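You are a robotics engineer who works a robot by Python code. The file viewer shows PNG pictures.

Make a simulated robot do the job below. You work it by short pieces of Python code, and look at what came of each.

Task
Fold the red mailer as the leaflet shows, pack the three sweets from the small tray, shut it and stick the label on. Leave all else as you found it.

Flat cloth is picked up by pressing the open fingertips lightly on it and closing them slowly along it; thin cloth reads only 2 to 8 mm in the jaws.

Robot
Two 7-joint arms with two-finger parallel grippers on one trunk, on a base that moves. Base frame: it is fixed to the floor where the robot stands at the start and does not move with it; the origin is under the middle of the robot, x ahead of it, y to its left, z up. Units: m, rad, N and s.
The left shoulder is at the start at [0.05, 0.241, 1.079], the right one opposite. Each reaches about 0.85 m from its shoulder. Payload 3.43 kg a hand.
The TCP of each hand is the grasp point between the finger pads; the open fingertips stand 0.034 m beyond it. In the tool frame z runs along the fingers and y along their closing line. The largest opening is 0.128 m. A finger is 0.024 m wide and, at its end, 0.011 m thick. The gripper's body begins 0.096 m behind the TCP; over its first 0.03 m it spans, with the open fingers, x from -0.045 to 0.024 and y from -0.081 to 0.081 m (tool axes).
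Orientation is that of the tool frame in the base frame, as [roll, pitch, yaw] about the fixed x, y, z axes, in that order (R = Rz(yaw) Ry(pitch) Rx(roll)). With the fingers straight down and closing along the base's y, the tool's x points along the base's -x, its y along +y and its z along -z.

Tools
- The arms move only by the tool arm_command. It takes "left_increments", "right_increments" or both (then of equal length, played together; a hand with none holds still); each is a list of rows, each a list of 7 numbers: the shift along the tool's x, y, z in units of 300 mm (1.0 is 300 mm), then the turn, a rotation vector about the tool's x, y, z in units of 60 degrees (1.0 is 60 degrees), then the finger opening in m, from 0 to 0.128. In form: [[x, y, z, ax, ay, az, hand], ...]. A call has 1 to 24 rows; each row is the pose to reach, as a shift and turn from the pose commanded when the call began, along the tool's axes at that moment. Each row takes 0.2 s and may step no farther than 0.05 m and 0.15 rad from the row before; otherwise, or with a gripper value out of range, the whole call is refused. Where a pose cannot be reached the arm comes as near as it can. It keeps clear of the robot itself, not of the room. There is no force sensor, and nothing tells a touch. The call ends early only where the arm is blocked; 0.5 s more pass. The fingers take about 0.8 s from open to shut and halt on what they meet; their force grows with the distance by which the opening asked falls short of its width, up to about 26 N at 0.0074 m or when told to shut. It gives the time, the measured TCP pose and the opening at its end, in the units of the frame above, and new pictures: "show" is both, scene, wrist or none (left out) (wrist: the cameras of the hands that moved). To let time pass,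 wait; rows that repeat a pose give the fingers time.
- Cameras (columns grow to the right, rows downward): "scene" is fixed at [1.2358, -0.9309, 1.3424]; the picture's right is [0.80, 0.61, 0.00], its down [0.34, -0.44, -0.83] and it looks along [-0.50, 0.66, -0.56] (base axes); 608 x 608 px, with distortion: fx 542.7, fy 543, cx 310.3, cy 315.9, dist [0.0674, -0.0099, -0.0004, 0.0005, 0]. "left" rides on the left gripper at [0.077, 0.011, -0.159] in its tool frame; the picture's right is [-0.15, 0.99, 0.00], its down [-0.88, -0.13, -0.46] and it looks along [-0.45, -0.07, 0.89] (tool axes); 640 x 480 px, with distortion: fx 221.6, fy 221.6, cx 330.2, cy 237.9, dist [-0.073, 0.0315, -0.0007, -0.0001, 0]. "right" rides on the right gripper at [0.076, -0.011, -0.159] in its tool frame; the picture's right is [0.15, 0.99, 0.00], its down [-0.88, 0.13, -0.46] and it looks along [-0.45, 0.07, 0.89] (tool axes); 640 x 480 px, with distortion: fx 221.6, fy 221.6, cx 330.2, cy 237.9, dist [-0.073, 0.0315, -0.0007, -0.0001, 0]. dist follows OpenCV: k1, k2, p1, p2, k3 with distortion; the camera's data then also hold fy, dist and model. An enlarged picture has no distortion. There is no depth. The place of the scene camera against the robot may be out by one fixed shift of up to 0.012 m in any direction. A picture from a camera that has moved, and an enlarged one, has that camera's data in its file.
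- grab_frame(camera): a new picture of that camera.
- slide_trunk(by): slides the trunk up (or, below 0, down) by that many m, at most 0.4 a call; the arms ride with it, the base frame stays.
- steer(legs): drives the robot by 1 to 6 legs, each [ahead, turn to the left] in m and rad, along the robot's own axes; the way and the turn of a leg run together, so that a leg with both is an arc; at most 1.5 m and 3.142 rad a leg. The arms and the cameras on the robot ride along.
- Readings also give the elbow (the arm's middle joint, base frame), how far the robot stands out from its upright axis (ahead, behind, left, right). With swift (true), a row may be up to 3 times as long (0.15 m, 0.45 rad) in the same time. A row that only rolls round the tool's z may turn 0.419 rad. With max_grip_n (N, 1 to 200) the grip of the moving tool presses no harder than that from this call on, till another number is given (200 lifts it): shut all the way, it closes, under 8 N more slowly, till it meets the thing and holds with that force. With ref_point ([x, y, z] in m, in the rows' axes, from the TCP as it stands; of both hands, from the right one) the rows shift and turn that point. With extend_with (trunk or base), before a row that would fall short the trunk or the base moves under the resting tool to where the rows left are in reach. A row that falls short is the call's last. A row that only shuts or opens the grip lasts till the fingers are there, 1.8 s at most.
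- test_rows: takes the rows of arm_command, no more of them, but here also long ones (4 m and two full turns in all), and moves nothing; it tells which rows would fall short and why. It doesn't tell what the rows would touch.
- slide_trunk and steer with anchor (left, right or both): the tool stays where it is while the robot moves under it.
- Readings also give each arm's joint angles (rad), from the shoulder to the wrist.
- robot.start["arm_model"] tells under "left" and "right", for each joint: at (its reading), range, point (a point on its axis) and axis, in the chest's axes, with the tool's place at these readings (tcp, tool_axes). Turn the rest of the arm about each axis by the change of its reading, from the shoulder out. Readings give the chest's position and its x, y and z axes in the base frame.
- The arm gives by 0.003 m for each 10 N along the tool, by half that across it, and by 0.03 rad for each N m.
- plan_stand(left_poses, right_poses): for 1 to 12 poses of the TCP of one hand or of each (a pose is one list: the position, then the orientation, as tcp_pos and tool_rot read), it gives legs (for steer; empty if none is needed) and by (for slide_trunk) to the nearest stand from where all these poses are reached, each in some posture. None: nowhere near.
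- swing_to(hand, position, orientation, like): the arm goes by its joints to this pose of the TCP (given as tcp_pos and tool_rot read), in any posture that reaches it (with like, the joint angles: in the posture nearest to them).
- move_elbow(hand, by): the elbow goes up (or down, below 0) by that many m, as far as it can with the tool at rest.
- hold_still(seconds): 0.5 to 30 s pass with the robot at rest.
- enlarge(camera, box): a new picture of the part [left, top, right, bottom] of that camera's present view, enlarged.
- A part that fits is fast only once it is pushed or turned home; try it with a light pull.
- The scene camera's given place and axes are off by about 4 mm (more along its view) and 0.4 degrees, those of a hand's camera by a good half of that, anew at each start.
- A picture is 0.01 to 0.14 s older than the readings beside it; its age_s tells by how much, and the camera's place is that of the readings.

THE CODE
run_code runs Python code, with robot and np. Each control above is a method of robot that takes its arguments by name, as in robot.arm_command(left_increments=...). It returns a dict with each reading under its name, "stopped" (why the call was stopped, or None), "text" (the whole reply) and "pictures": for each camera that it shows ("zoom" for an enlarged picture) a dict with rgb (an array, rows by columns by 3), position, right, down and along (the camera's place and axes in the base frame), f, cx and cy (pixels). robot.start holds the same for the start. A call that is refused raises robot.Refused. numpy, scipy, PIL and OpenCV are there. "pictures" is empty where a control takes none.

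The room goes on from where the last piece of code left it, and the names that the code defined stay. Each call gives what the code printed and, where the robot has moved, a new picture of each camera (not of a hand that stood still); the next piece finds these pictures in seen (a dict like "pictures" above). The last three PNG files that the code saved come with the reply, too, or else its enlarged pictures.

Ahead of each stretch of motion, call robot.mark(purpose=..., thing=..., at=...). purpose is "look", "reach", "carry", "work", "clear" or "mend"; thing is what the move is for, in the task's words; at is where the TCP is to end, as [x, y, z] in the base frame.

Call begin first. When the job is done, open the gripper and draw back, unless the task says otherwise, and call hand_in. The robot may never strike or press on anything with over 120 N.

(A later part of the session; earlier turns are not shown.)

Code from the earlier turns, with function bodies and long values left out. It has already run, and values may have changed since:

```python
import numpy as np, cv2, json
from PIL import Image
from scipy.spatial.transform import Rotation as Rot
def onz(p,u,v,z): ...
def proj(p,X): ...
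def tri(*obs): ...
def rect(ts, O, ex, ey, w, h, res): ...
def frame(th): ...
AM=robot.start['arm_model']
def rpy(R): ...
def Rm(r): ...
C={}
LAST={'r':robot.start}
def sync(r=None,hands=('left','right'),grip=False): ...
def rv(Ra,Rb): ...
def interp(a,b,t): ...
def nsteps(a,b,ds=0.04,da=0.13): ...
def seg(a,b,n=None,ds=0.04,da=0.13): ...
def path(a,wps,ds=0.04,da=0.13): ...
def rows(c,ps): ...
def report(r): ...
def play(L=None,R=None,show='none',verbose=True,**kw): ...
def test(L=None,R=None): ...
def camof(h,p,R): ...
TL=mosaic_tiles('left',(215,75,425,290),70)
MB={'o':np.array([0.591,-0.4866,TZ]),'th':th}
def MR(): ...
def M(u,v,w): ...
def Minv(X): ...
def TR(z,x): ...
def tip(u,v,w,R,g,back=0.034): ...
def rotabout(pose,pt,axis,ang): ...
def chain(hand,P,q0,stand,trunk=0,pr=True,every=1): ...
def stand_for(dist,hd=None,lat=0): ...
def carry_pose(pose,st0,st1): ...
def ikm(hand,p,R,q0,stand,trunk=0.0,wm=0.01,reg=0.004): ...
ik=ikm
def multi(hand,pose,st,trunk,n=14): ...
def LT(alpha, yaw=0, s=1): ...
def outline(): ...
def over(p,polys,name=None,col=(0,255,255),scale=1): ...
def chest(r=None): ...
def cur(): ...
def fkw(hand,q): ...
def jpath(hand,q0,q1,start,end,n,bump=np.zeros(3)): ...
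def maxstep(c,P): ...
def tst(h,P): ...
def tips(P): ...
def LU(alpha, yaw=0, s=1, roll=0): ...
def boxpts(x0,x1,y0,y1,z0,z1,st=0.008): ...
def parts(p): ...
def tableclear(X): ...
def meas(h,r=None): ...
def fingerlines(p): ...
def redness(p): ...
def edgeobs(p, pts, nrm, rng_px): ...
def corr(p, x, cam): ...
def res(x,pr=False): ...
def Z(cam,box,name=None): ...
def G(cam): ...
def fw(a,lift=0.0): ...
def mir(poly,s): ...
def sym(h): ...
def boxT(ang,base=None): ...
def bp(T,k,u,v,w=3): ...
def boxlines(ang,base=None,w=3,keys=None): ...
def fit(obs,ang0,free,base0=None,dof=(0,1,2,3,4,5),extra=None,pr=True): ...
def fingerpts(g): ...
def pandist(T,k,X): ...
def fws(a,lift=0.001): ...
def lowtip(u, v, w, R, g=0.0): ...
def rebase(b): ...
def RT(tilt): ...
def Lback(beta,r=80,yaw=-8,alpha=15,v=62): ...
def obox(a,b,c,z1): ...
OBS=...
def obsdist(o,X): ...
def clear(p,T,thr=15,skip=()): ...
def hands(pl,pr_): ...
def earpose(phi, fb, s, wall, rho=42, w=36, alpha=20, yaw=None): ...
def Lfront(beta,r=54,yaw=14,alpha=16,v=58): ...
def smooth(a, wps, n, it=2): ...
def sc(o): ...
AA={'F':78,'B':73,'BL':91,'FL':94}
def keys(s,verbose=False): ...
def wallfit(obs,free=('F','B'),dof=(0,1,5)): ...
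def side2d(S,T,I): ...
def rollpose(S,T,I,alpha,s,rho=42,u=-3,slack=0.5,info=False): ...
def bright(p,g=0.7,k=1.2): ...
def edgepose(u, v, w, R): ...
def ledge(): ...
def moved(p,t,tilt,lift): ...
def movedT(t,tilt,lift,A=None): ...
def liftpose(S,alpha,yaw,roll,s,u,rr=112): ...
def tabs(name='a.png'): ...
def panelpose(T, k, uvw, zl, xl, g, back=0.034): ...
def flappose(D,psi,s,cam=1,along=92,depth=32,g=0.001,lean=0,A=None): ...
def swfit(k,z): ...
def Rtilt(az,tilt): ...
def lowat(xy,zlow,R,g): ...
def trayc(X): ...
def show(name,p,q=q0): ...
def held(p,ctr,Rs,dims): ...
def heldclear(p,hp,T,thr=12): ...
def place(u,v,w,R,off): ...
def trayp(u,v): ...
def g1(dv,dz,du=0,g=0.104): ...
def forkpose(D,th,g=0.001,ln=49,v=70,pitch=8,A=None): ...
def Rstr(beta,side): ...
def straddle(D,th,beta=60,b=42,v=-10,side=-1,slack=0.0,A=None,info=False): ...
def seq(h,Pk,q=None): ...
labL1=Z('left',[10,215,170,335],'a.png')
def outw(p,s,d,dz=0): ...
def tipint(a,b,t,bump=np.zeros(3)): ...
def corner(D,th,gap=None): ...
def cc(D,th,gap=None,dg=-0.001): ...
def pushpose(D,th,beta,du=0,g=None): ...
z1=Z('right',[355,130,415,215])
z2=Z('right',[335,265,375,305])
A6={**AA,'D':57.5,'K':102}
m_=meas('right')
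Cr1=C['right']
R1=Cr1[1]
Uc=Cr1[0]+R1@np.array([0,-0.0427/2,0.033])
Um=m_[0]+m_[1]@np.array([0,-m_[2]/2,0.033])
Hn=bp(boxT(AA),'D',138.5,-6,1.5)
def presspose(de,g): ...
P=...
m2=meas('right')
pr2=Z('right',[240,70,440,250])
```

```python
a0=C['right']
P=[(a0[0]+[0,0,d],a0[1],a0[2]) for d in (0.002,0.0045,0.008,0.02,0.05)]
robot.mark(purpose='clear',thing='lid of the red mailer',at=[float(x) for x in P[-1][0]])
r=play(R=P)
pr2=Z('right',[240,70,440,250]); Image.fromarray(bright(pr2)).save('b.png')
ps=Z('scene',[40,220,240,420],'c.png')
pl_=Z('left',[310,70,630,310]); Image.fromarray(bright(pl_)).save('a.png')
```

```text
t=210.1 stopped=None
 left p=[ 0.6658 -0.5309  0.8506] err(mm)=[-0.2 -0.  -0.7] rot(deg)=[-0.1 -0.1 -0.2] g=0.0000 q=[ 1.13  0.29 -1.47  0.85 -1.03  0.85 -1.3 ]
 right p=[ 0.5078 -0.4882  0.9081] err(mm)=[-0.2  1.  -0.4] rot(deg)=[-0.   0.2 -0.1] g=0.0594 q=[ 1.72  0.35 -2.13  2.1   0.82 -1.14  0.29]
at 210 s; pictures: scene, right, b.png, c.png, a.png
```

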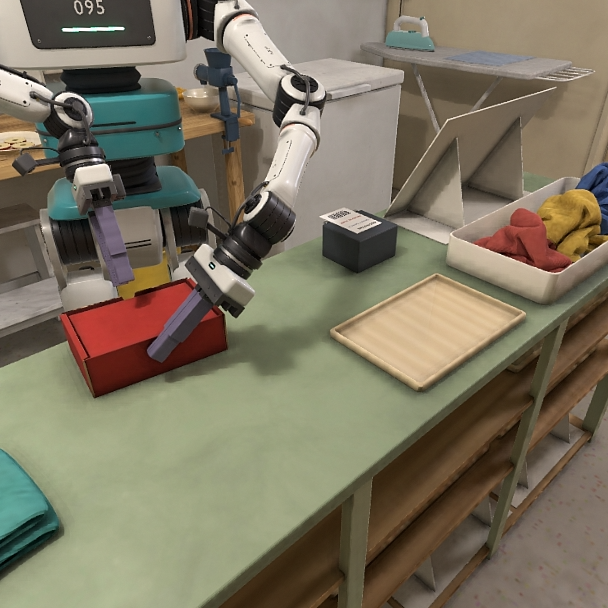

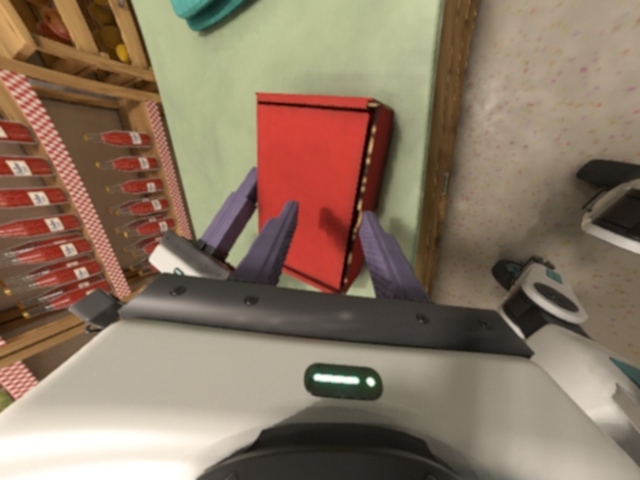

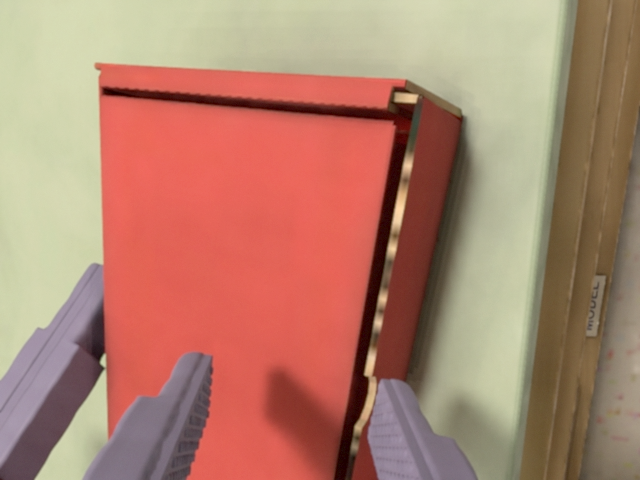

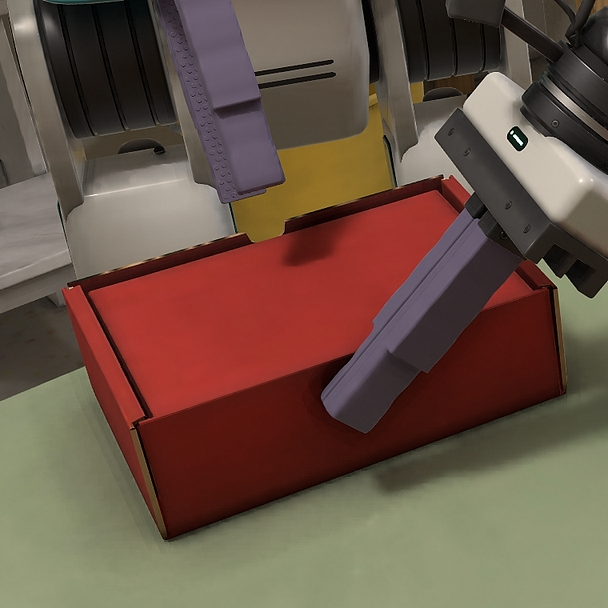

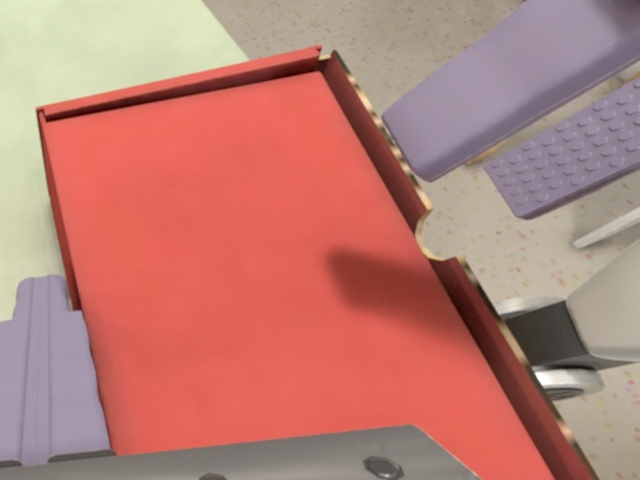

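```python
import os,glob
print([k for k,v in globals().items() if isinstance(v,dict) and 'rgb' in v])
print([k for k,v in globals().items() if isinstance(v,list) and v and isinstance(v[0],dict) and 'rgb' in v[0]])
print(sorted(glob.glob('*.png'),key=os.path.getmtime)[:80])
labS=Z('scene',[312,190,402,280],'a.png')
```

```text
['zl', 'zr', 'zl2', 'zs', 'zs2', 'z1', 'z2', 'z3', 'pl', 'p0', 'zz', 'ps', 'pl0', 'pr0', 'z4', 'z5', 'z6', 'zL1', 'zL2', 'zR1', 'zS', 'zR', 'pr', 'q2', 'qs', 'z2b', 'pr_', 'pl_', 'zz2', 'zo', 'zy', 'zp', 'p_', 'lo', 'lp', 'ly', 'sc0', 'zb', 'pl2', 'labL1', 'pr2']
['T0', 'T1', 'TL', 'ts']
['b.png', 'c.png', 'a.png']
at 210 s; pictures: a.png
```

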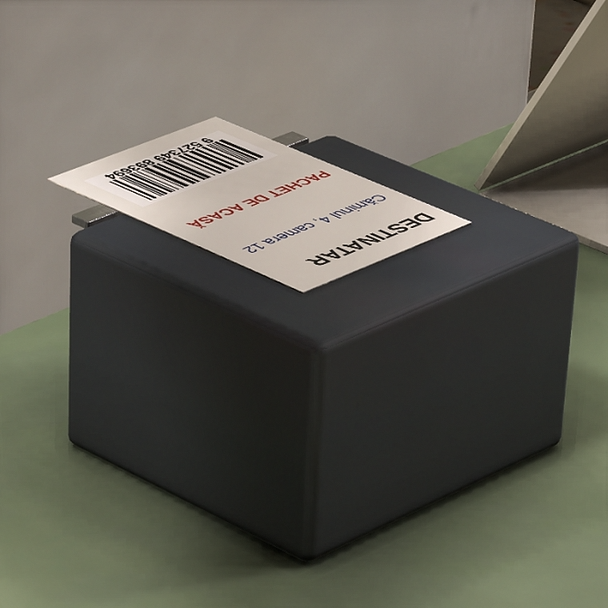

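```python
LC=[]
for a_,b_ in (((47,179),(478,399)),((216,117),(325,428)),((472,222),(120,217)),((303,293),(291,179))):
    X,e=tri((labS,*a_),(labL1,*b_)); LC.append(X); print(np.round(X,4),np.round(np.array(e)*1000,1))
LC=np.array(LC); print([round(np.linalg.norm(LC[i]-LC[(i+1)%4])*1000,1) for i in range(4)])
print('bar',tri((labS,72,214),(labL1,469,344)),tri((labS,292,131),(labL1,262,388)))
print('top corners',tri((labS,318,350),(labL1,297,103)),tri((labS,579,238),(labL1,28,167)))
th_=[]
for k in ['zl','zl2','z1','z2','z3','z4','z5','z6','zL1','zL2','p0','pl']:
    im=cv2.resize(np.ascontiguousarray(globals()[k]['rgb']),(320,240)); cv2.putText(im,k,(5,20),0,0.7,(0,255,0),2); th_.append(im)
for k in ('T0','T1','TL'):
    for i,t in enumerate(globals()[k][:4]):
        im=cv2.resize(np.ascontiguousarray(t['rgb']),(320,240)); cv2.putText(im,k+str(i)+'/%d'%len(globals()[k]),(5,20),0,0.7,(0,255,0),2); th_.append(im)
while len(th_)%4: th_.append(np.zeros((240,320,3),np.uint8))
Image.fromarray(np.vstack([np.hstack(th_[i:i+4]) for i in range(0,len(th_),4)])).save('a.png')
```

```text
[ 0.5841 -0.0367  0.8563] [0.9 0.9]
[0.599  0.0382 0.8565] [1.1 1.1]
[0.7116 0.0149 0.8573] [0.9 0.9]
[ 0.6968 -0.0592  0.8567] [0.9 0.9]
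[np.float64(76.3), np.float64(115.0), np.float64(75.6), np.float64(115.0)]
bar (array([ 0.6094, -0.0585,  0.858 ]), [0.000165492780542173, 0.00016549278054208186]) (array([0.6274, 0.0407, 0.8579]), [0.0010253515472604966, 0.001025351547260418])
top corners (array([ 0.7189, -0.085 ,  0.8541]), [0.0006945978708941644, 0.0006945978708941249]) (array([0.7411, 0.0308, 0.8542]), [0.0009165520948463799, 0.0009165520948464618])
at 210 s; pictures: a.png
```

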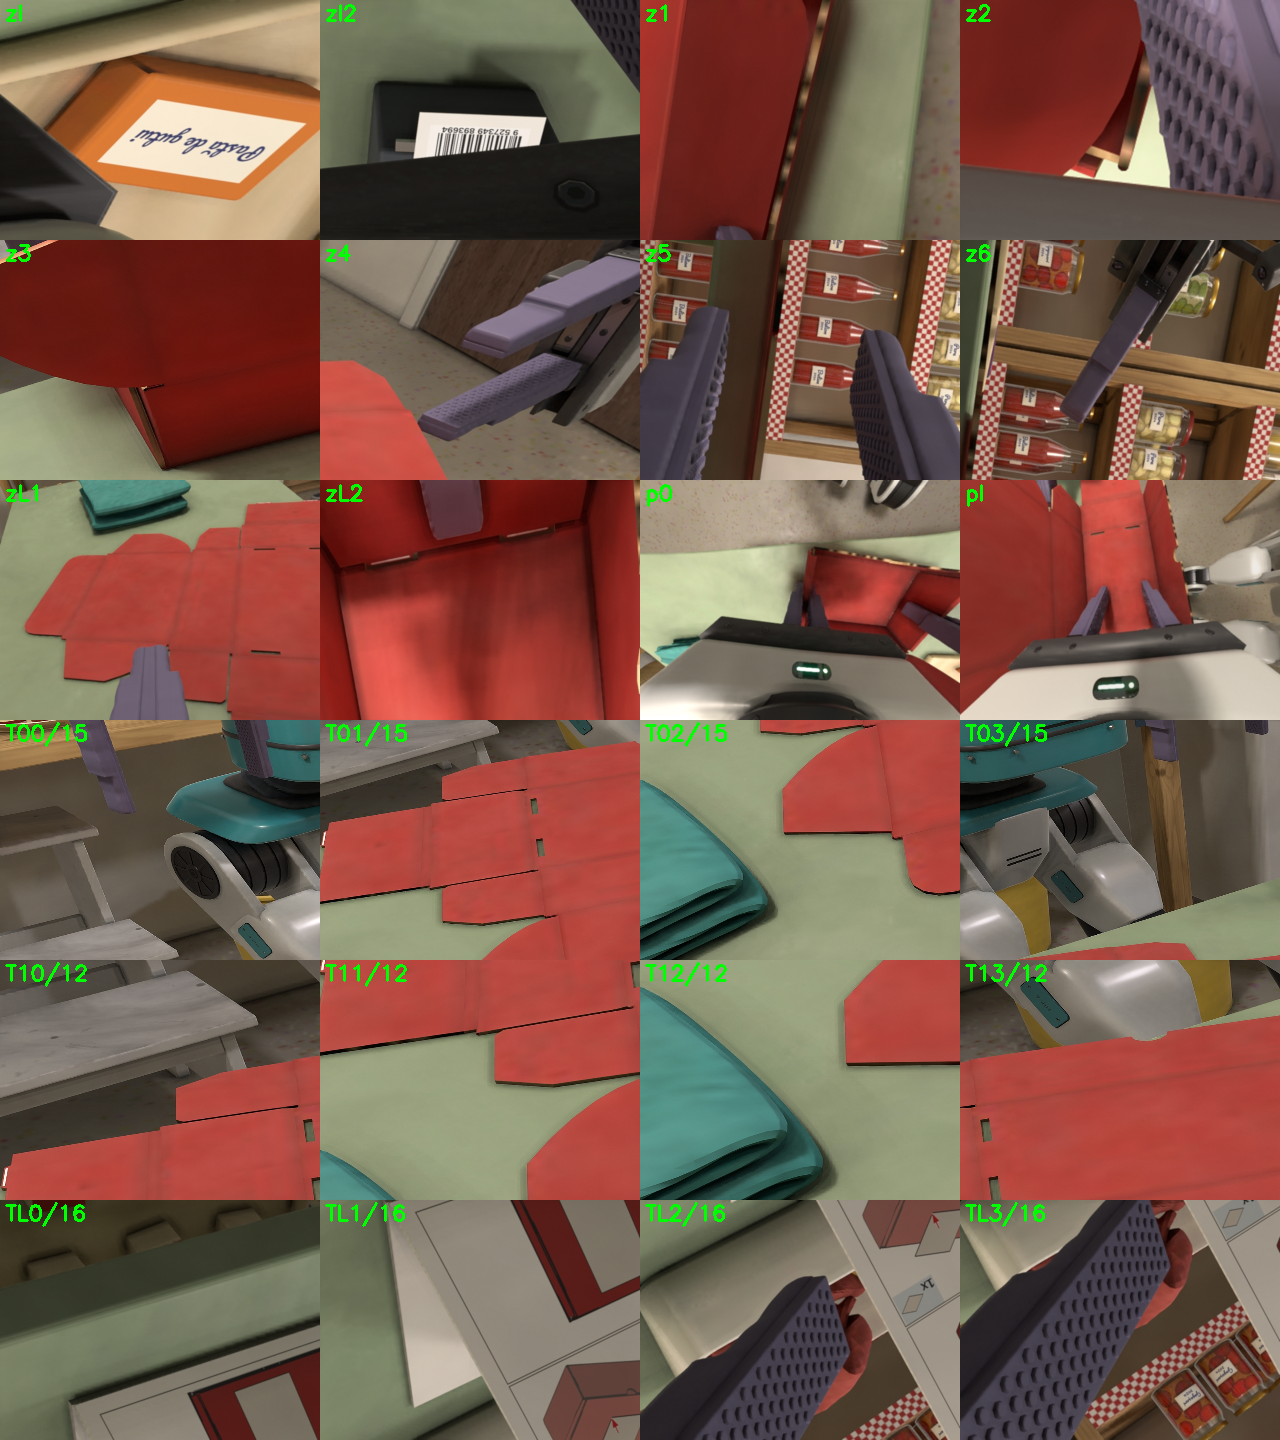

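```python
o=np.array(TL[0]['position']); print(o)
# leaflet plane guess: leaning board; fit by its bottom edge on the table and square frames
d=np.mean([t['along'] for t in TL],0); d/=np.linalg.norm(d); ex=np.cross(d,[0,0,1]); ex/=np.linalg.norm(ex); ey=np.cross(d,ex)
im=rect(TL,o+d*0.3-ex*0.4-ey*0.35,ex,ey,0.8,0.7,0.0007); Image.fromarray(im).save('a.png'); print(d,im.shape)
```

```text
[0.2911 0.1172 1.0321]
[ 0.9584  0.2805 -0.0525] (1000, 1142, 3)
at 210 s; pictures: a.png
```

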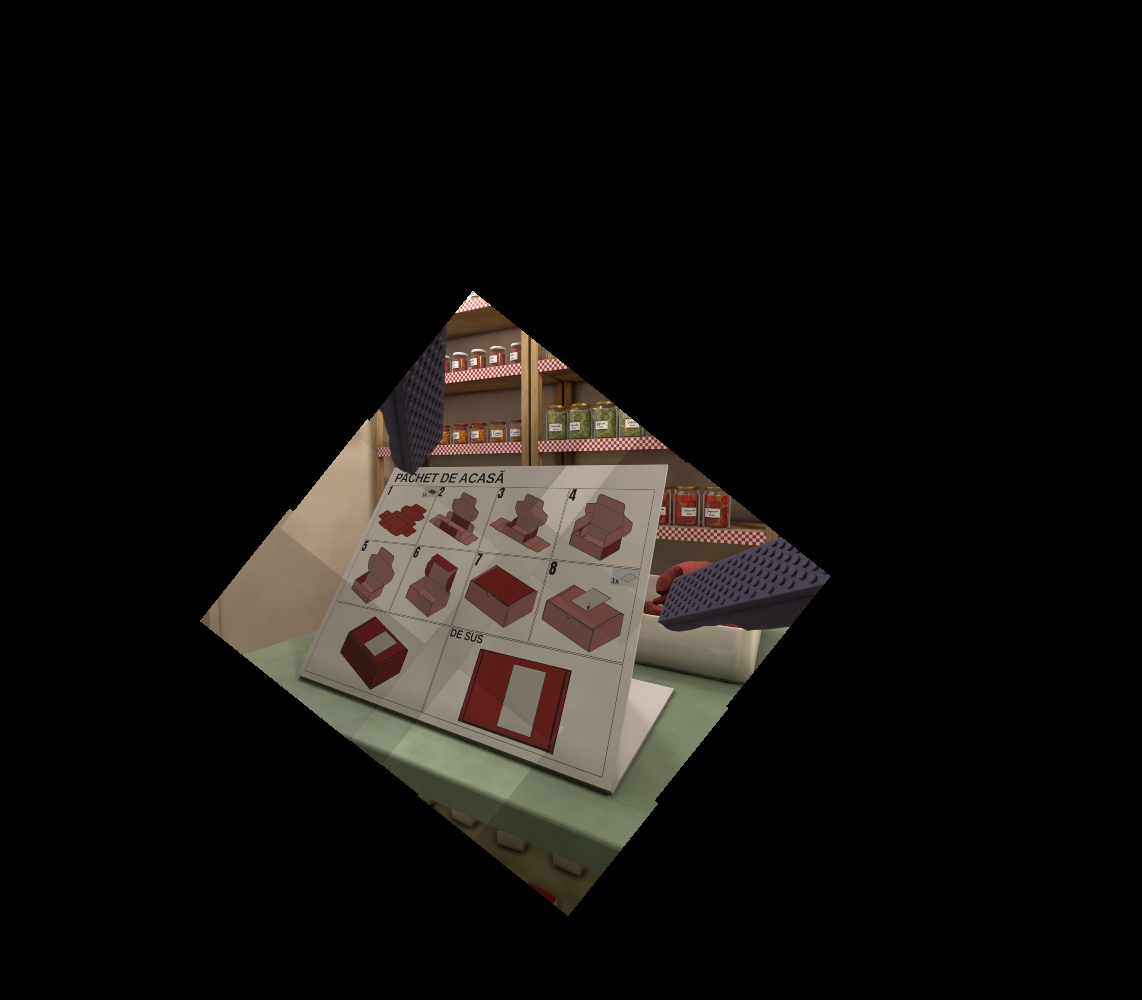

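```python
res=0.00014
O_=o+d*0.3-ex*0.4-ey*0.35+ex*280*0.0007+ey*440*0.0007
big=rect(TL,O_,ex,ey,0.29,0.26,res)
src=(np.array([[394,466],[668,464],[613,793],[300,677]],np.float32)-[280,440])*5
Hh=cv2.getPerspectiveTransform(src.astype(np.float32),np.array([[0,0],[1680,0],[1680,1190],[0,1190]],np.float32))
w_=cv2.warpPerspective(big,Hh,(1680,1190)); w_=np.clip(w_*1.5,0,255).astype(np.uint8)
Image.fromarray(w_[400:,400:]).save('a.png')
```

```text
at 210 s; pictures: a.png
```

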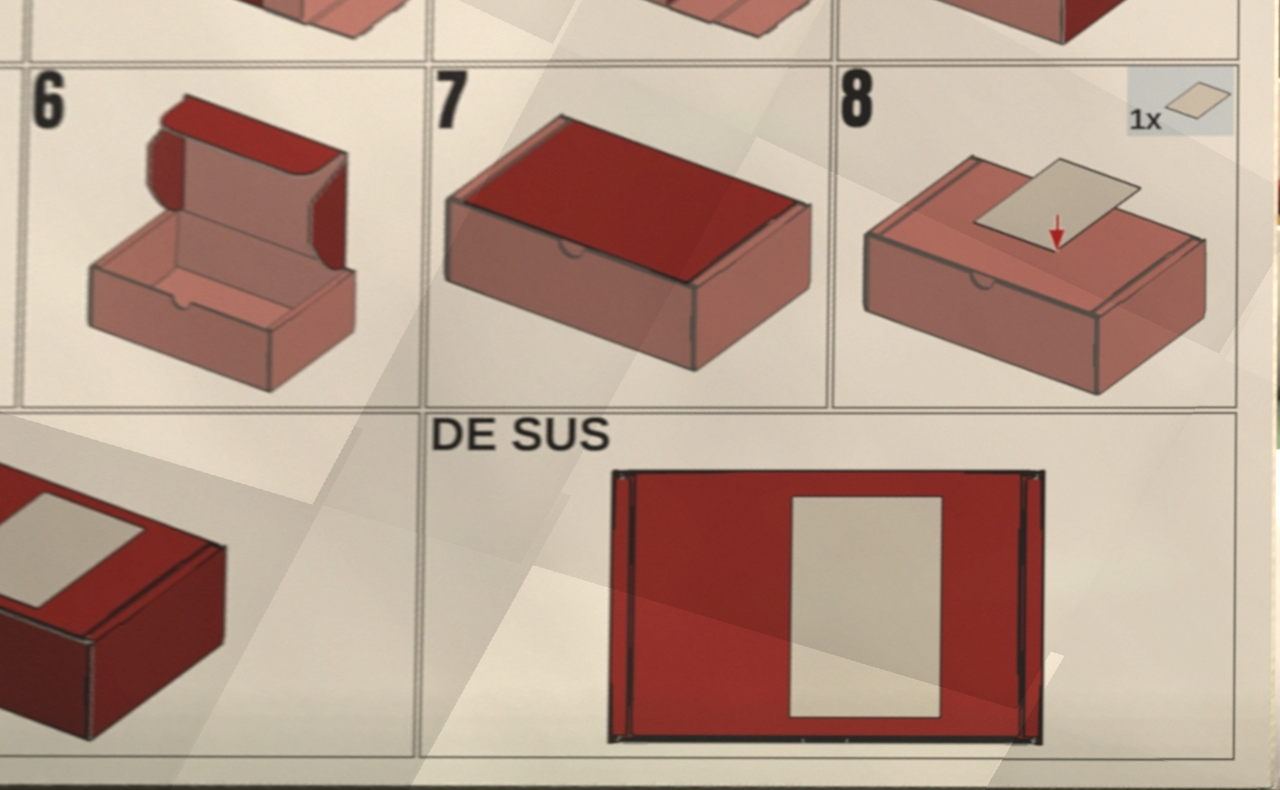

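```python
Ln=(LC[0]+LC[1])/2; ld=((LC[2]+LC[3])/2-Ln); ld[2]=0; ld/=np.linalg.norm(ld); Ln[2]=0.8565
RL=np.stack([ld,np.cross([0,0,1],ld),[0,0,1]],1); print(Ln,np.degrees(np.arctan2(ld[1],ld[0])),MB)
def ingrip(yaw,side,tipx=19,tipy=0,pitch=0):
    # tool pose in the label frame (origin near-edge centre)
    a=np.radians(yaw); b=np.radians(pitch); z=np.array([np.cos(a)*np.cos(b),-np.sin(a)*np.cos(b),-np.sin(b)]); x=side*np.array([np.sin(a),np.cos(a),0]); R=np.stack([x,np.cross(z,x),z],1)
    return (np.array([tipx,tipy,0])/1000-z*0.034,R)
def atlabel(O,R,gp,g): return (O+R@gp[0],R@gp[1],g)
def labelbox(slope=7,dz=0,du=0,dv=0):
    R=MR()@Rot.from_euler('y',np.radians(slope)).as_matrix(); far=M(57.5+du,-20+dv,70.7+dz); return far-R[:,0]*0.115,R
st,tr=cur()
for yaw in (0,20,35,50):
    for side in (1,-1):
        gp=ingrip(yaw,side)
        for nm,p in (('printer',atlabel(Ln,RL,gp,0)),('box',atlabel(*labelbox(),gp,0))):
            best=None
            for q7 in (-2,0,2):
              for q5 in (-2,-0.5):
                q,e=ikm('left',p[0],p[1],[0.7,0.5,-1.5,1.8,q5,1.3,q7],st,tr); rg=np.array(AM['left']['range']); mg=np.minimum(q-rg[:,0],rg[:,1]-q).min()
                if best is None or (e-0.003*mg)<best[0]: best=(e-0.003*mg,q,e,mg)
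            print(yaw,side,nm,np.round(best[1],2),'e=%.4f margin %.2f'%best[2:],'elbow',np.round(fkw('left',best[1])[2][3],2))
```

```text
[0.5915 0.0007 0.8565] -11.490887472874713 {'o': array([ 0.5849, -0.5113,  0.7805]), 'th': -0.35981890139854794}
0 1 printer [-0.73  1.04 -0.75  1.93 -1.59 -1.54  0.82] e=0.0002 margin 0.42 elbow [0.37 0.24 1.09]
0 1 box [ 0.16 -0.17 -1.19  1.31 -1.36 -1.37  0.02] e=0.0004 margin 0.23 elbow [ 0.34 -0.13  0.93]
0 -1 printer [-0.41  1.14 -1.17  1.93  1.68  1.72  0.83] e=0.0002 margin 0.28 elbow [0.43 0.22 1.09]
0 -1 box [ 0.01 -0.25 -0.99  1.31  1.56  1.19  0.  ] e=0.0003 margin 0.15 elbow [ 0.29 -0.12  0.93]
20 1 printer [-0.09  1.32 -1.6   1.79  1.52  1.68 -2.04] e=0.0002 margin 0.32 elbow [0.47 0.22 1.13]
20 1 box [ 0.16  0.14 -1.21  1.62 -1.26 -1.03  0.  ] e=0.0004 margin 0.54 elbow [ 0.39 -0.05  0.92]
20 -1 printer [-0.23  1.32 -1.45  1.79 -1.65 -1.65 -2.04] e=0.0003 margin 0.36 elbow [0.46 0.23 1.13]
20 -1 box [ 0.21  0.15 -1.26  1.62  1.92  1.08  0.03] e=0.0006 margin 0.55 elbow [ 0.4  -0.05  0.92]
35 1 printer [ 0.04  1.39 -1.73  1.64  1.31  1.62 -1.84] e=0.0001 margin 0.39 elbow [0.48 0.22 1.15]
35 1 box [ 0.31  0.37 -1.32  1.72 -1.16 -0.83  0.15] e=0.0004 margin 0.77 elbow [ 0.46 -0.01  0.94]
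35 -1 printer [ 0.06  1.39 -1.75  1.64  1.31  1.62  1.3 ] e=0.0002 margin 0.38 elbow [0.48 0.22 1.15]
35 -1 box [ 0.27  0.36 -1.28  1.72  1.96  0.8   0.13] e=0.0004 margin 0.76 elbow [ 0.45 -0.    0.94]
50 1 printer [ 0.12  1.41 -1.74  1.45  1.07  1.59 -1.62] e=0.0001 margin 0.42 elbow [0.49 0.22 1.16]
50 1 box [ 0.38  0.52 -1.3   1.72 -1.31 -0.5   0.43] e=0.0004 margin 0.79 elbow [0.49 0.02 0.97]
50 -1 printer [ 0.09  1.41 -1.7   1.45  1.06  1.59  1.52] e=0.0002 margin 0.42 elbow [0.49 0.22 1.16]
50 -1 box [ 0.44  0.53 -1.38  1.72  1.84  0.56  0.46] e=0.0005 margin 0.79 elbow [0.5  0.02 0.98]
at 210 s; pictures: none, as the robot has not moved
```

```python
AA.update({'D':89.0,'K':89,'DL':88.5,'DR':88.5}); T=boxT(AA)
OBS['stand']=(np.array([0.575,0.17]),np.array([0.985,-0.174]),np.array([0.174,0.985]),0.2,0.45,1.05)
print([np.round(onz(TL[0],*proj(TL[0],o+d*0.3-ex*0.4-ey*0.35+ex*c_*0.0007+ey*r_*0.0007)[0],0.7815),3) for c_,r_ in ((613,793),)])
gp=ingrip(30,1,tipx=17,tipy=0)
GL=atlabel(Ln,RL,gp,0.016); Lpre=(GL[0]-GL[1][:,2]*0.035,GL[1],0.016)
a0=C['left']; out1=(a0[0]+MR()@np.array([0.012,0.02,0.025]),a0[1],0.0)
st,tr=cur(); q0=np.array(LAST['r']['left_joint angles']); qa,_=ikm('left',out1[0],out1[1],q0,st,tr)
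qb,e=ikm('left',Lpre[0],Lpre[1],[-0.2,1.3,-1.4,1.75,-1.7,-1.6,1.2],st,tr); print(np.round(qa,2),np.round(qb,2),e)
PJ=jpath('left',qa,qb,out1,Lpre,21,bump=np.array([0,0,0.03]))
print(maxstep(out1,PJ))
for a in PJ: print(np.round(a[0]+a[1][:,2]*0.034,3),np.round(a[1][:,2],2),clear(a,T,25))
print(tst('left',[out1]+PJ+[GL]))
```

```text
[array([0.615, 0.178, 0.782])]
[ 1.18  0.35 -1.46  0.9  -1.03  0.89 -1.27] [-0.35  1.36 -1.4   1.66 -1.83 -1.68  1.25] 7.405330806637228e-05
(np.float64(0.0388), np.float64(0.175))
[ 0.691 -0.523  0.822] [-0.21 -0.71 -0.67] {'finger-B': 15, 'finger-D': 16, 'finger-SL': 24, 'finger-TL': 22, 'finger-IL': 22, 'finger-DL': 22}
[ 0.706 -0.503  0.792] [-0.13 -0.73 -0.67] {'finger-table': 2, 'finger-B': 8, 'finger-D': 13, 'finger-BL': 9, 'finger-SL': 6, 'finger-TL': 11, 'finger-IL': 12, 'finger-DL': 15}
[ 0.719 -0.479  0.764] [-0.04 -0.74 -0.68] {'finger-table': -26, 'finger-base': 14, 'finger-B': 12, 'finger-BL': 13, 'finger-SL': 12, 'finger-TL': 24, 'finger-IL': 20}
[ 0.729 -0.452  0.74 ] [ 0.05 -0.74 -0.67] {'finger-table': -51, 'finger-base': 24, 'finger-B': 25, 'finger-SL': 23, 'body-table': 0, 'body-tray': 10}
[ 0.737 -0.422  0.718] [ 0.13 -0.73 -0.67] {'finger-table': -73, 'body-table': -25, 'body-tray': 3}
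[ 0.742 -0.39   0.701] [ 0.21 -0.72 -0.66] {'finger-table': -91, 'body-table': -47, 'body-tray': 13}
[ 0.744 -0.357  0.686] [ 0.29 -0.71 -0.64] {'finger-table': -106, 'body-table': -66, 'body-printer': 7, 'body-label': 24}
[ 0.743 -0.323  0.676] [ 0.36 -0.69 -0.62] {'finger-table': -117, 'body-table': -82, 'cam-table': 21, 'body-printer': -12, 'body-label': 3}
[ 0.741 -0.288  0.67 ] [ 0.43 -0.68 -0.6 ] {'finger-table': -124, 'body-table': -95, 'cam-table': 9, 'body-printer': -15, 'body-label': -16}
[ 0.735 -0.254  0.668] [ 0.49 -0.66 -0.57] {'finger-table': -128, 'body-table': -105, 'cam-table': -1, 'body-printer': -27, 'body-label': -29, 'cam-printer': 1, 'cam-label': 17}
[ 0.728 -0.221  0.669] [ 0.55 -0.65 -0.53] {'finger-table': -127, 'body-table': -113, 'cam-table': -8, 'body-printer': -39, 'body-label': -36, 'cam-printer': -33, 'cam-label': -18}
[ 0.718 -0.189  0.675] [ 0.6  -0.64 -0.49] {'finger-table': -123, 'body-table': -106, 'cam-table': -12, 'finger-printer': 11, 'body-printer': -48, 'body-label': -38, 'cam-printer': -45, 'cam-label': -38}
[ 0.707 -0.158  0.684] [ 0.64 -0.63 -0.44] {'finger-table': -115, 'body-table': -95, 'cam-table': -14, 'finger-printer': -17, 'finger-label': 1, 'body-printer': -40, 'body-label': -39, 'cam-printer': -45, 'cam-label': -37}
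[ 0.694 -0.129  0.696] [ 0.67 -0.63 -0.4 ] {'finger-table': -104, 'body-table': -80, 'cam-table': -14, 'finger-printer': -24, 'finger-label': -24, 'body-printer': -14, 'body-label': -37, 'cam-printer': -22, 'cam-label': -31}
[ 0.68  -0.102  0.712] [ 0.7  -0.63 -0.34] {'finger-table': -89, 'body-table': -65, 'cam-table': -12, 'finger-printer': -28, 'finger-label': -32, 'body-printer': 12, 'body-label': -19, 'cam-printer': 6, 'cam-label': -10}
[ 0.664 -0.077  0.73 ] [ 0.72 -0.63 -0.29] {'finger-table': -72, 'body-table': -40, 'cam-table': -8, 'finger-printer': -31, 'finger-label': -35, 'body-label': 5, 'cam-label': 22, 'cam-stand': 24}
[ 0.648 -0.054  0.751] [ 0.74 -0.63 -0.23] {'finger-table': -51, 'body-table': -16, 'cam-table': 7, 'finger-printer': -35, 'finger-label': -38, 'cam-stand': 15}
[ 0.631 -0.033  0.775] [ 0.75 -0.64 -0.18] {'finger-table': -27, 'body-table': 6, 'cam-table': 19, 'finger-printer': -16, 'finger-label': -39, 'cam-stand': 8}
[ 0.615 -0.014  0.8  ] [ 0.75 -0.65 -0.12] {'finger-table': -1, 'finger-printer': 3, 'finger-label': -32, 'cam-stand': 22}
[0.598 0.004 0.828] [ 0.75 -0.66 -0.06] {'finger-table': 22, 'finger-printer': 23, 'finger-label': -12}
[0.582 0.021 0.856] [ 0.75 -0.66 -0.  ] {'finger-label': 7}
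every row is in reach
at 210 s; pictures: scene
```

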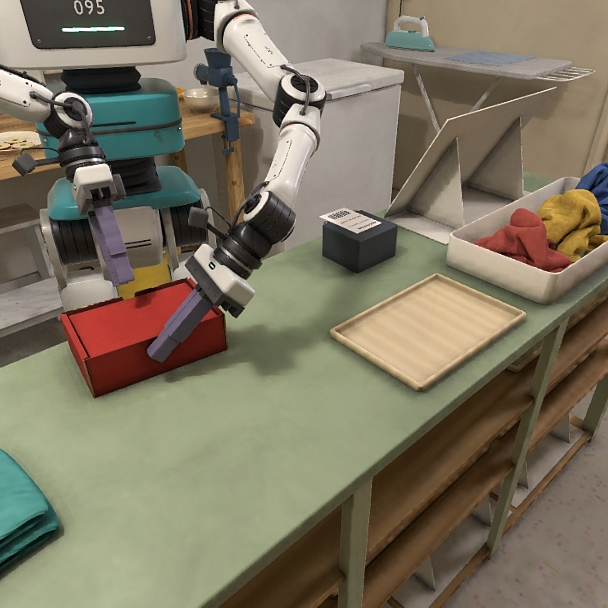

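```python
OBS['stand']=(np.array([0.605,0.168]),np.array([0.985,-0.174]),np.array([0.174,0.985]),0.2,0.45,1.05)
def wp(xyz,f,g): R=interp(a0,Lpre,f)[1]; return (np.array(xyz)-R[:,2]*0.034,R,g)
W=[out1,wp((0.675,-0.42,0.90),0.15,0.0),wp((0.59,-0.20,0.925),0.55,0.008),wp((0.548,-0.04,0.895),0.9,0.016),(Lpre[0]-Lpre[1][:,2]*0.025,Lpre[1],0.016),Lpre]
PL=smooth(a0,W,20); print(maxstep(a0,PL))
q=q0.copy()
for a in PL:
    q,e=ik('left',a[0],a[1],q,st,tr); print(np.round(a[0]+a[1][:,2]*0.034,3),np.round(q,2),'%.4f'%e,clear(a,T,25))
Bp=atlabel(*labelbox(8.5),gp,0); Bh=atlabel(*labelbox(3,40),gp,0)
print(tst('left',PL[::2]+[Lpre,GL,(GL[0]+[0,0,0.04],GL[1],0),interp(GL,Bh,0.33),interp(GL,Bh,0.66),Bh,Bp]))
```

```text
(np.float64(0.0394), np.float64(0.128))
[ 0.671 -0.53   0.854] [ 1.16  0.4  -1.46  0.97 -1.02  0.86 -1.24] 0.0000 {'finger-B': 8, 'finger-D': 10}
[ 0.674 -0.496  0.871] [ 1.13  0.56 -1.43  1.15 -0.98  0.82 -1.19] 0.0000 {'finger-B': 12, 'finger-D': 11}
[ 0.674 -0.46   0.884] [ 1.07  0.71 -1.39  1.3  -0.92  0.78 -1.17] 0.0000 {'finger-B': 24, 'finger-D': 23}
[ 0.667 -0.424  0.894] [ 0.98  0.85 -1.34  1.45 -0.83  0.71 -1.17] 0.0000 {}
[ 0.659 -0.391  0.901] [ 0.87  0.98 -1.27  1.57 -0.72  0.65 -1.21] 0.0000 {}
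[ 0.648 -0.359  0.907] [ 0.72  1.09 -1.18  1.67 -0.57  0.6  -1.3 ] 0.0001 {}
[ 0.638 -0.329  0.911] [ 0.53  1.19 -1.07  1.76 -0.37  0.56 -1.44] 0.0001 {}
[ 0.626 -0.299  0.915] [ 0.31  1.27 -0.95  1.83 -0.12  0.55 -1.63] 0.0001 {}
[ 0.615 -0.269  0.917] [ 0.09  1.35 -0.85  1.88  0.18  0.59 -1.86] 0.0001 {'body-printer': 15, 'body-label': 17}
[ 0.605 -0.24   0.919] [-0.07  1.42 -0.82  1.92  0.47  0.68 -2.09] 0.0001 {'body-printer': 1, 'body-label': 1}
[ 0.596 -0.213  0.919] [-0.19  1.48 -0.86  1.94  0.68  0.81 -2.24] 0.0001 {'body-printer': 3, 'body-label': -9}
[ 0.587 -0.185  0.919] [-0.27  1.51 -0.91  1.94  0.81  0.96 -2.32] 0.0000 {'body-printer': 11, 'body-label': -6}
[ 0.579 -0.158  0.917] [-0.34  1.52 -0.96  1.94  0.9   1.09 -2.34] 0.0000 {'body-printer': 21, 'body-label': -2}
[ 0.572 -0.132  0.913] [-0.4   1.51 -1.01  1.93  0.96  1.21 -2.34] 0.0000 {'body-label': 10}
[ 0.566 -0.108  0.909] [-0.45  1.49 -1.05  1.91  1.01  1.32 -2.31] 0.0000 {}
[ 0.56  -0.081  0.903] [-0.5   1.46 -1.09  1.88  1.06  1.43 -2.27] 0.0000 {}
[ 0.556 -0.054  0.895] [-0.55  1.43 -1.12  1.84  1.1   1.52 -2.2 ] 0.0000 {}
[ 0.554 -0.023  0.885] [-0.6   1.4  -1.12  1.79  1.15  1.6  -2.11] 0.0000 {'finger-label': 25}
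[0.559 0.012 0.869] [-0.68  1.35 -1.06  1.7   1.19  1.65 -1.97] 0.0001 {}
[0.582 0.021 0.856] [-0.68  1.33 -1.01  1.66  1.24  1.6  -1.87] 0.0000 {'finger-label': 7}
every row is in reach
at 210 s; pictures: scene
```

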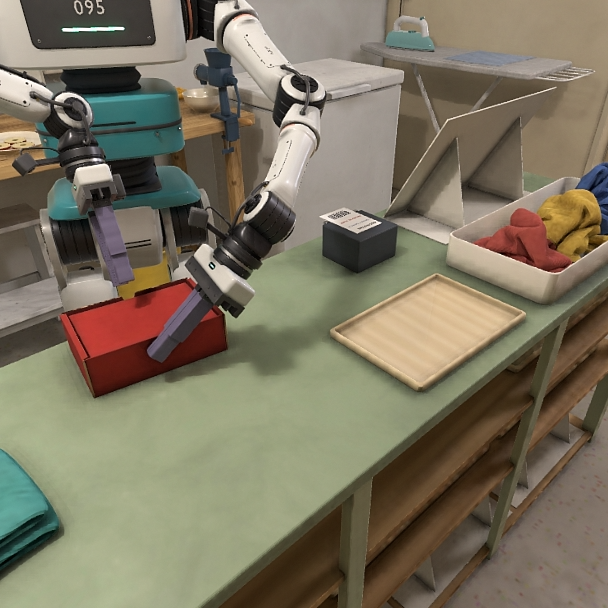

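```python
gp=ingrip(30,-1,tipx=17,tipy=0)
GL=atlabel(Ln,RL,gp,0.016); Lpre=(GL[0]-GL[1][:,2]*0.035,GL[1],0.016)
print(np.degrees(np.linalg.norm(rv(a0[1],Lpre[1]))))
out1=(a0[0]+MR()@np.array([0.016,0.015,0.03]),a0[1],0.0)
W=[out1,wp((0.675,-0.42,0.92),0.15,0.0),wp((0.565,-0.22,0.955),0.55,0.008),wp((0.538,-0.05,0.905),0.9,0.016),(Lpre[0]-Lpre[1][:,2]*0.025,Lpre[1],0.016),Lpre]
PL=smooth(a0,W,22); print(maxstep(a0,PL))
q=q0.copy()
for a in PL:
    q,e=ik('left',a[0],a[1],q,st,tr); print(np.round(a[0]+a[1][:,2]*0.034,3),np.round(q,2),'%.4f'%e,clear(a,T,25))
Bp=atlabel(*labelbox(8.5),gp,0); Bh=atlabel(*labelbox(3,40),gp,0)
rest=[GL,(GL[0]+[0,0,0.04],GL[1],0),interp(GL,Bh,0.33),interp(GL,Bh,0.66),Bh,Bp]
for a in rest:
    q,e=ik('left',a[0],a[1],q,st,tr); print(np.round(a[0]+a[1][:,2]*0.034,3),np.round(q,2),'%.4f'%e,clear(a,T,25))
print(tst('left',PL[::2]+[Lpre]+rest))
```

```text
93.87240036781856
(np.float64(0.0319), np.float64(0.1))
[ 0.671 -0.542  0.853] [ 1.18  0.35 -1.47  0.93 -1.04  0.87 -1.25] 0.0000 {'finger-B': 12, 'finger-D': 14}
[ 0.675 -0.517  0.871] [ 1.21  0.49 -1.5   1.13 -1.09  0.81 -1.16] 0.0001 {'finger-B': 15, 'finger-D': 14}
[ 0.676 -0.489  0.886] [ 1.24  0.61 -1.53  1.32 -1.15  0.74 -1.08] 0.0001 {}
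[ 0.674 -0.461  0.899] [ 1.27  0.74 -1.56  1.49 -1.23  0.68 -1.  ] 0.0001 {}
[ 0.669 -0.432  0.91 ] [ 1.29  0.86 -1.6   1.67 -1.36  0.61 -0.9 ] 0.0001 {}
[ 0.659 -0.404  0.918] [ 1.31  0.98 -1.63  1.84 -1.54  0.55 -0.76] 0.0001 {}
[ 0.648 -0.376  0.925] [ 1.29  1.09 -1.63  2.   -1.77  0.52 -0.6 ] 0.0001 {}
[ 0.636 -0.349  0.931] [ 1.24  1.21 -1.61  2.16 -2.02  0.51 -0.44] 0.0002 {}
[ 0.621 -0.322  0.936] [ 1.16  1.32 -1.58  2.3  -2.29  0.5  -0.27] 0.0002 {}
[ 0.607 -0.295  0.941] [ 1.    1.43 -1.5   2.42 -2.57  0.5  -0.12] 0.0006 {}
[ 0.594 -0.267  0.943] [ 0.73  1.54 -1.33  2.49 -2.84  0.44  0.02] 0.0075 {}
[ 0.582 -0.239  0.944] [ 1.86  1.78 -2.55  2.49 -2.84  0.27 -0.23] 0.0222 {}
[ 0.571 -0.21   0.943] [ 1.76  2.   -2.55  2.49 -2.84  0.12 -0.48] 0.0280 {}
[ 0.562 -0.18   0.939] [ 1.11  1.81 -2.31  2.49 -1.45 -0.57 -2.05] 0.0199 {}
[ 0.555 -0.151  0.934] [ 0.8   1.78 -2.2   2.49 -1.55 -0.84 -2.09] 0.0072 {}
[ 0.55  -0.121  0.925] [ 0.6   1.73 -2.16  2.43 -1.65 -1.06 -2.1 ] 0.0002 {}
[ 0.547 -0.092  0.916] [ 0.45  1.65 -2.15  2.31 -1.74 -1.28 -2.09] 0.0001 {}
[ 0.545 -0.062  0.905] [ 0.35  1.57 -2.13  2.17 -1.79 -1.46 -2.08] 0.0000 {}
[ 0.546 -0.033  0.894] [ 0.28  1.49 -2.12  2.03 -1.8  -1.61 -2.07] 0.0001 {}
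[ 0.551 -0.005  0.88 ] [ 0.17  1.43 -2.05  1.88 -1.8  -1.72 -2.02] 0.0001 {}
[0.56  0.021 0.865] [ 0.03  1.38 -1.91  1.72 -1.78 -1.79 -1.95] 0.0002 {}
[0.582 0.021 0.856] [-0.04  1.36 -1.76  1.66 -1.78 -1.74 -1.91] 0.0001 {'finger-label': 7}
[ 0.608 -0.003  0.856] [-0.02  1.37 -1.68  1.7  -1.76 -1.64 -1.91] 0.0000 {'finger-printer': 12, 'finger-label': -20}
[ 0.608 -0.003  0.897] [-0.04  1.5  -1.66  1.85 -1.78 -1.63 -1.94] 0.0000 {}
[ 0.586 -0.172  0.87 ] [ 0.1   1.21 -1.59  2.01 -1.66 -1.34 -2.34] 0.0001 {'body-table': 15}
[ 0.563 -0.341  0.883] [ 0.33  0.82 -1.61  2.03 -1.35 -1.21 -2.76] 0.0003 {'body-table': 25}
[ 0.54  -0.516  0.896] [ 0.75  0.31 -1.85  1.77 -0.92 -1.36 -2.85] 0.0003 {}
[ 0.541 -0.516  0.866] [ 0.89  0.25 -2.03  1.73 -0.74 -1.43 -2.69] 0.0001 {'finger-F': 5, 'finger-D': 6, 'finger-K': 11, 'body-table': 18}
left hand would fall short: row 7, 8, 9, 10, 11, 12, 13, 14, 15, 16, 17, 18 (row 7: joint 4 at its end (1 is at the shoulder); short by 0.064 m and 0.192 rad; another posture of the arm reaches the last pose; with extend_with the robot looks for a place from which the rows are in reach)
at 210 s; pictures: scene
```

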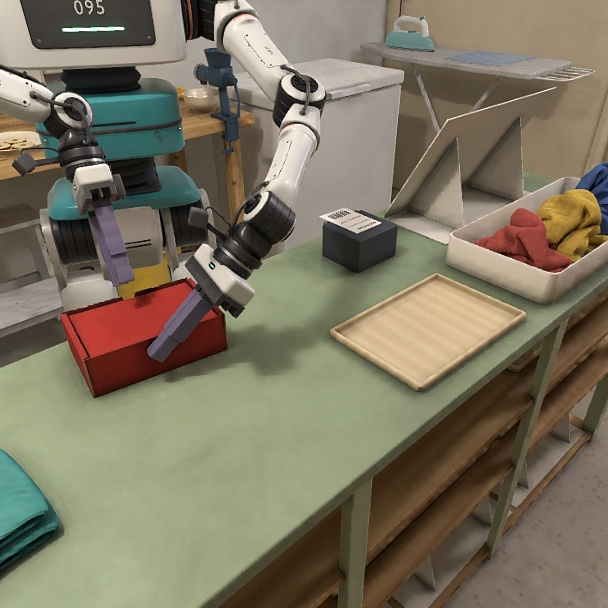

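```python
gpp=ingrip(30,1,tipx=17); Rplus=atlabel(Ln,RL,gpp,0)[1]
def rot_f(f,sg): return interp(a0,(a0[0],Rplus,0),f)[1]@Rot.from_euler('z',sg*np.pi*f).as_matrix()
t0=a0[0]+a0[1][:,2]*0.034; I3=np.eye(3); tpre=Lpre[0]+Lpre[1][:,2]*0.034
tp=smooth((t0,I3,0),[(t0+MR()@np.array([0.016,0.015,0.03]),I3,0),(np.array([0.672,-0.42,0.91]),I3,0),(np.array([0.555,-0.23,0.945]),I3,0.008),(np.array([0.535,-0.05,0.905]),I3,0.016),(tpre-Lpre[1][:,2]*0.025,I3,0.016),(tpre,I3,0.016)],21)
fs=np.interp(np.arange(1,22),[0,1,19,21],[0,0.01,1,1])
for sg in (1,-1):
    PL=[(t[0]-rot_f(f,sg)[:,2]*0.034,rot_f(f,sg),t[2]) for t,f in zip(tp,fs)]
    if maxstep(a0,PL)[1]>0.2: continue
    print(sg,maxstep(a0,PL)); q=q0.copy()
    for a in PL+rest:
        q,e=ik('left',a[0],a[1],q,st,tr); print(np.round(a[0]+a[1][:,2]*0.034,3),np.round(q,2),'%.4f'%e,clear(a,T,25))
    print(tst('left',PL[::2]+rest)); PLok=PL
```

```text
1 (np.float64(0.0339), np.float64(0.116))
[ 0.671 -0.542  0.854] [ 1.17  0.36 -1.45  0.92 -1.02  0.88 -1.28] 0.0000 {'finger-B': 12, 'finger-D': 14}
[ 0.674 -0.514  0.87 ] [ 1.11  0.5  -1.39  1.09 -1.    0.83 -1.39] 0.0000 {'finger-B': 12, 'finger-D': 12}
[ 0.674 -0.485  0.884] [ 1.03  0.64 -1.32  1.24 -0.97  0.78 -1.51] 0.0000 {'finger-B': 22, 'finger-D': 21}
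[ 0.671 -0.454  0.895] [ 0.93  0.76 -1.24  1.39 -0.92  0.72 -1.65] 0.0000 {}
[ 0.663 -0.424  0.905] [ 0.8   0.87 -1.14  1.52 -0.86  0.66 -1.81] 0.0000 {}
[ 0.651 -0.395  0.913] [ 0.63  0.97 -1.02  1.65 -0.77  0.59 -2.  ] 0.0001 {}
[ 0.637 -0.366  0.919] [ 0.41  1.05 -0.86  1.77 -0.67  0.53 -2.22] 0.0001 {}
[ 0.622 -0.338  0.925] [ 0.12  1.09 -0.64  1.87 -0.55  0.48 -2.47] 0.0001 {}
[ 0.605 -0.311  0.93 ] [-0.25  1.02 -0.3   1.96 -0.6   0.5  -2.6 ] 0.0001 {}
[ 0.59  -0.282  0.934] [-0.52  0.83 -0.01  2.03 -0.77  0.59 -2.64] 0.0001 {}
[ 0.575 -0.253  0.936] [-0.67  0.56  0.21  2.08 -0.94  0.75 -2.67] 0.0001 {}
[ 0.564 -0.223  0.936] [-0.72  0.26  0.4   2.1  -1.08  0.97 -2.72] 0.0002 {}
[ 0.555 -0.192  0.933] [-0.72  0.01  0.57  2.09 -1.15  1.19 -2.8 ] 0.0002 {}
[ 0.547 -0.16   0.929] [-0.72 -0.13  0.7   2.07 -1.14  1.3  -2.92] 0.0003 {}
[ 0.544 -0.128  0.922] [-0.62 -0.29  0.92  2.03 -1.2   1.49 -2.98] 0.0006 {}
[ 0.541 -0.097  0.914] [-0.45 -0.38  1.18  1.99 -1.27  1.69 -2.98] 0.0089 {}
[ 0.541 -0.066  0.905] [-0.15 -0.38  1.58  1.92 -1.41  1.99 -2.98] 0.0179 {}
[ 0.543 -0.035  0.894] [-0.11 -0.38  1.7   1.93 -1.44  1.99 -2.98] 0.0270 {}
[ 0.549 -0.006  0.881] [-0.06 -0.36  1.8   1.94 -1.49  1.99 -2.98] 0.0412 {}
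[0.56  0.02  0.865] [-0.07 -0.27  1.8   1.84 -1.52  1.99 -2.98] 0.0458 {}
[0.582 0.021 0.856] [-0.05 -0.24  1.76  1.81 -1.57  1.95 -2.98] 0.0487 {'finger-label': 7}
[ 0.608 -0.003  0.856] [-0.1  -0.28  1.58  1.85 -1.57  1.79 -2.98] 0.0480 {'finger-printer': 12, 'finger-label': -20}
[ 0.608 -0.003  0.897] [-0.   -0.28  1.7   1.92 -1.56  1.9  -2.98] 0.0275 {}
[ 0.586 -0.172  0.87 ] [-0.78 -0.23  0.5   2.23 -1.57  0.8  -2.98] 0.0523 {'body-table': 15}
[ 0.563 -0.341  0.883] [-0.59  0.3  -0.44  2.04 -2.13 -0.28 -2.54] 0.0005 {'body-table': 25}
[ 0.54  -0.516  0.896] [-0.4  -0.27 -0.46  1.76 -2.44 -0.04 -2.64] 0.0005 {}
[ 0.541 -0.516  0.866] [-0.41 -0.33 -0.4   1.73 -2.48  0.03 -2.61] 0.0005 {'finger-F': 5, 'finger-D': 6, 'finger-K': 11, 'body-table': 18}
left hand would fall short: row 8, 9, 10, 11, 12, 13, 14, 15, 16, 17 (row 8: the arm would meet the robot's body; short by 0.009 m and 0.035 rad; another posture of the arm reaches the last pose; with extend_with the robot looks for a place from which the rows are in reach)
at 210 s; pictures: scene
```

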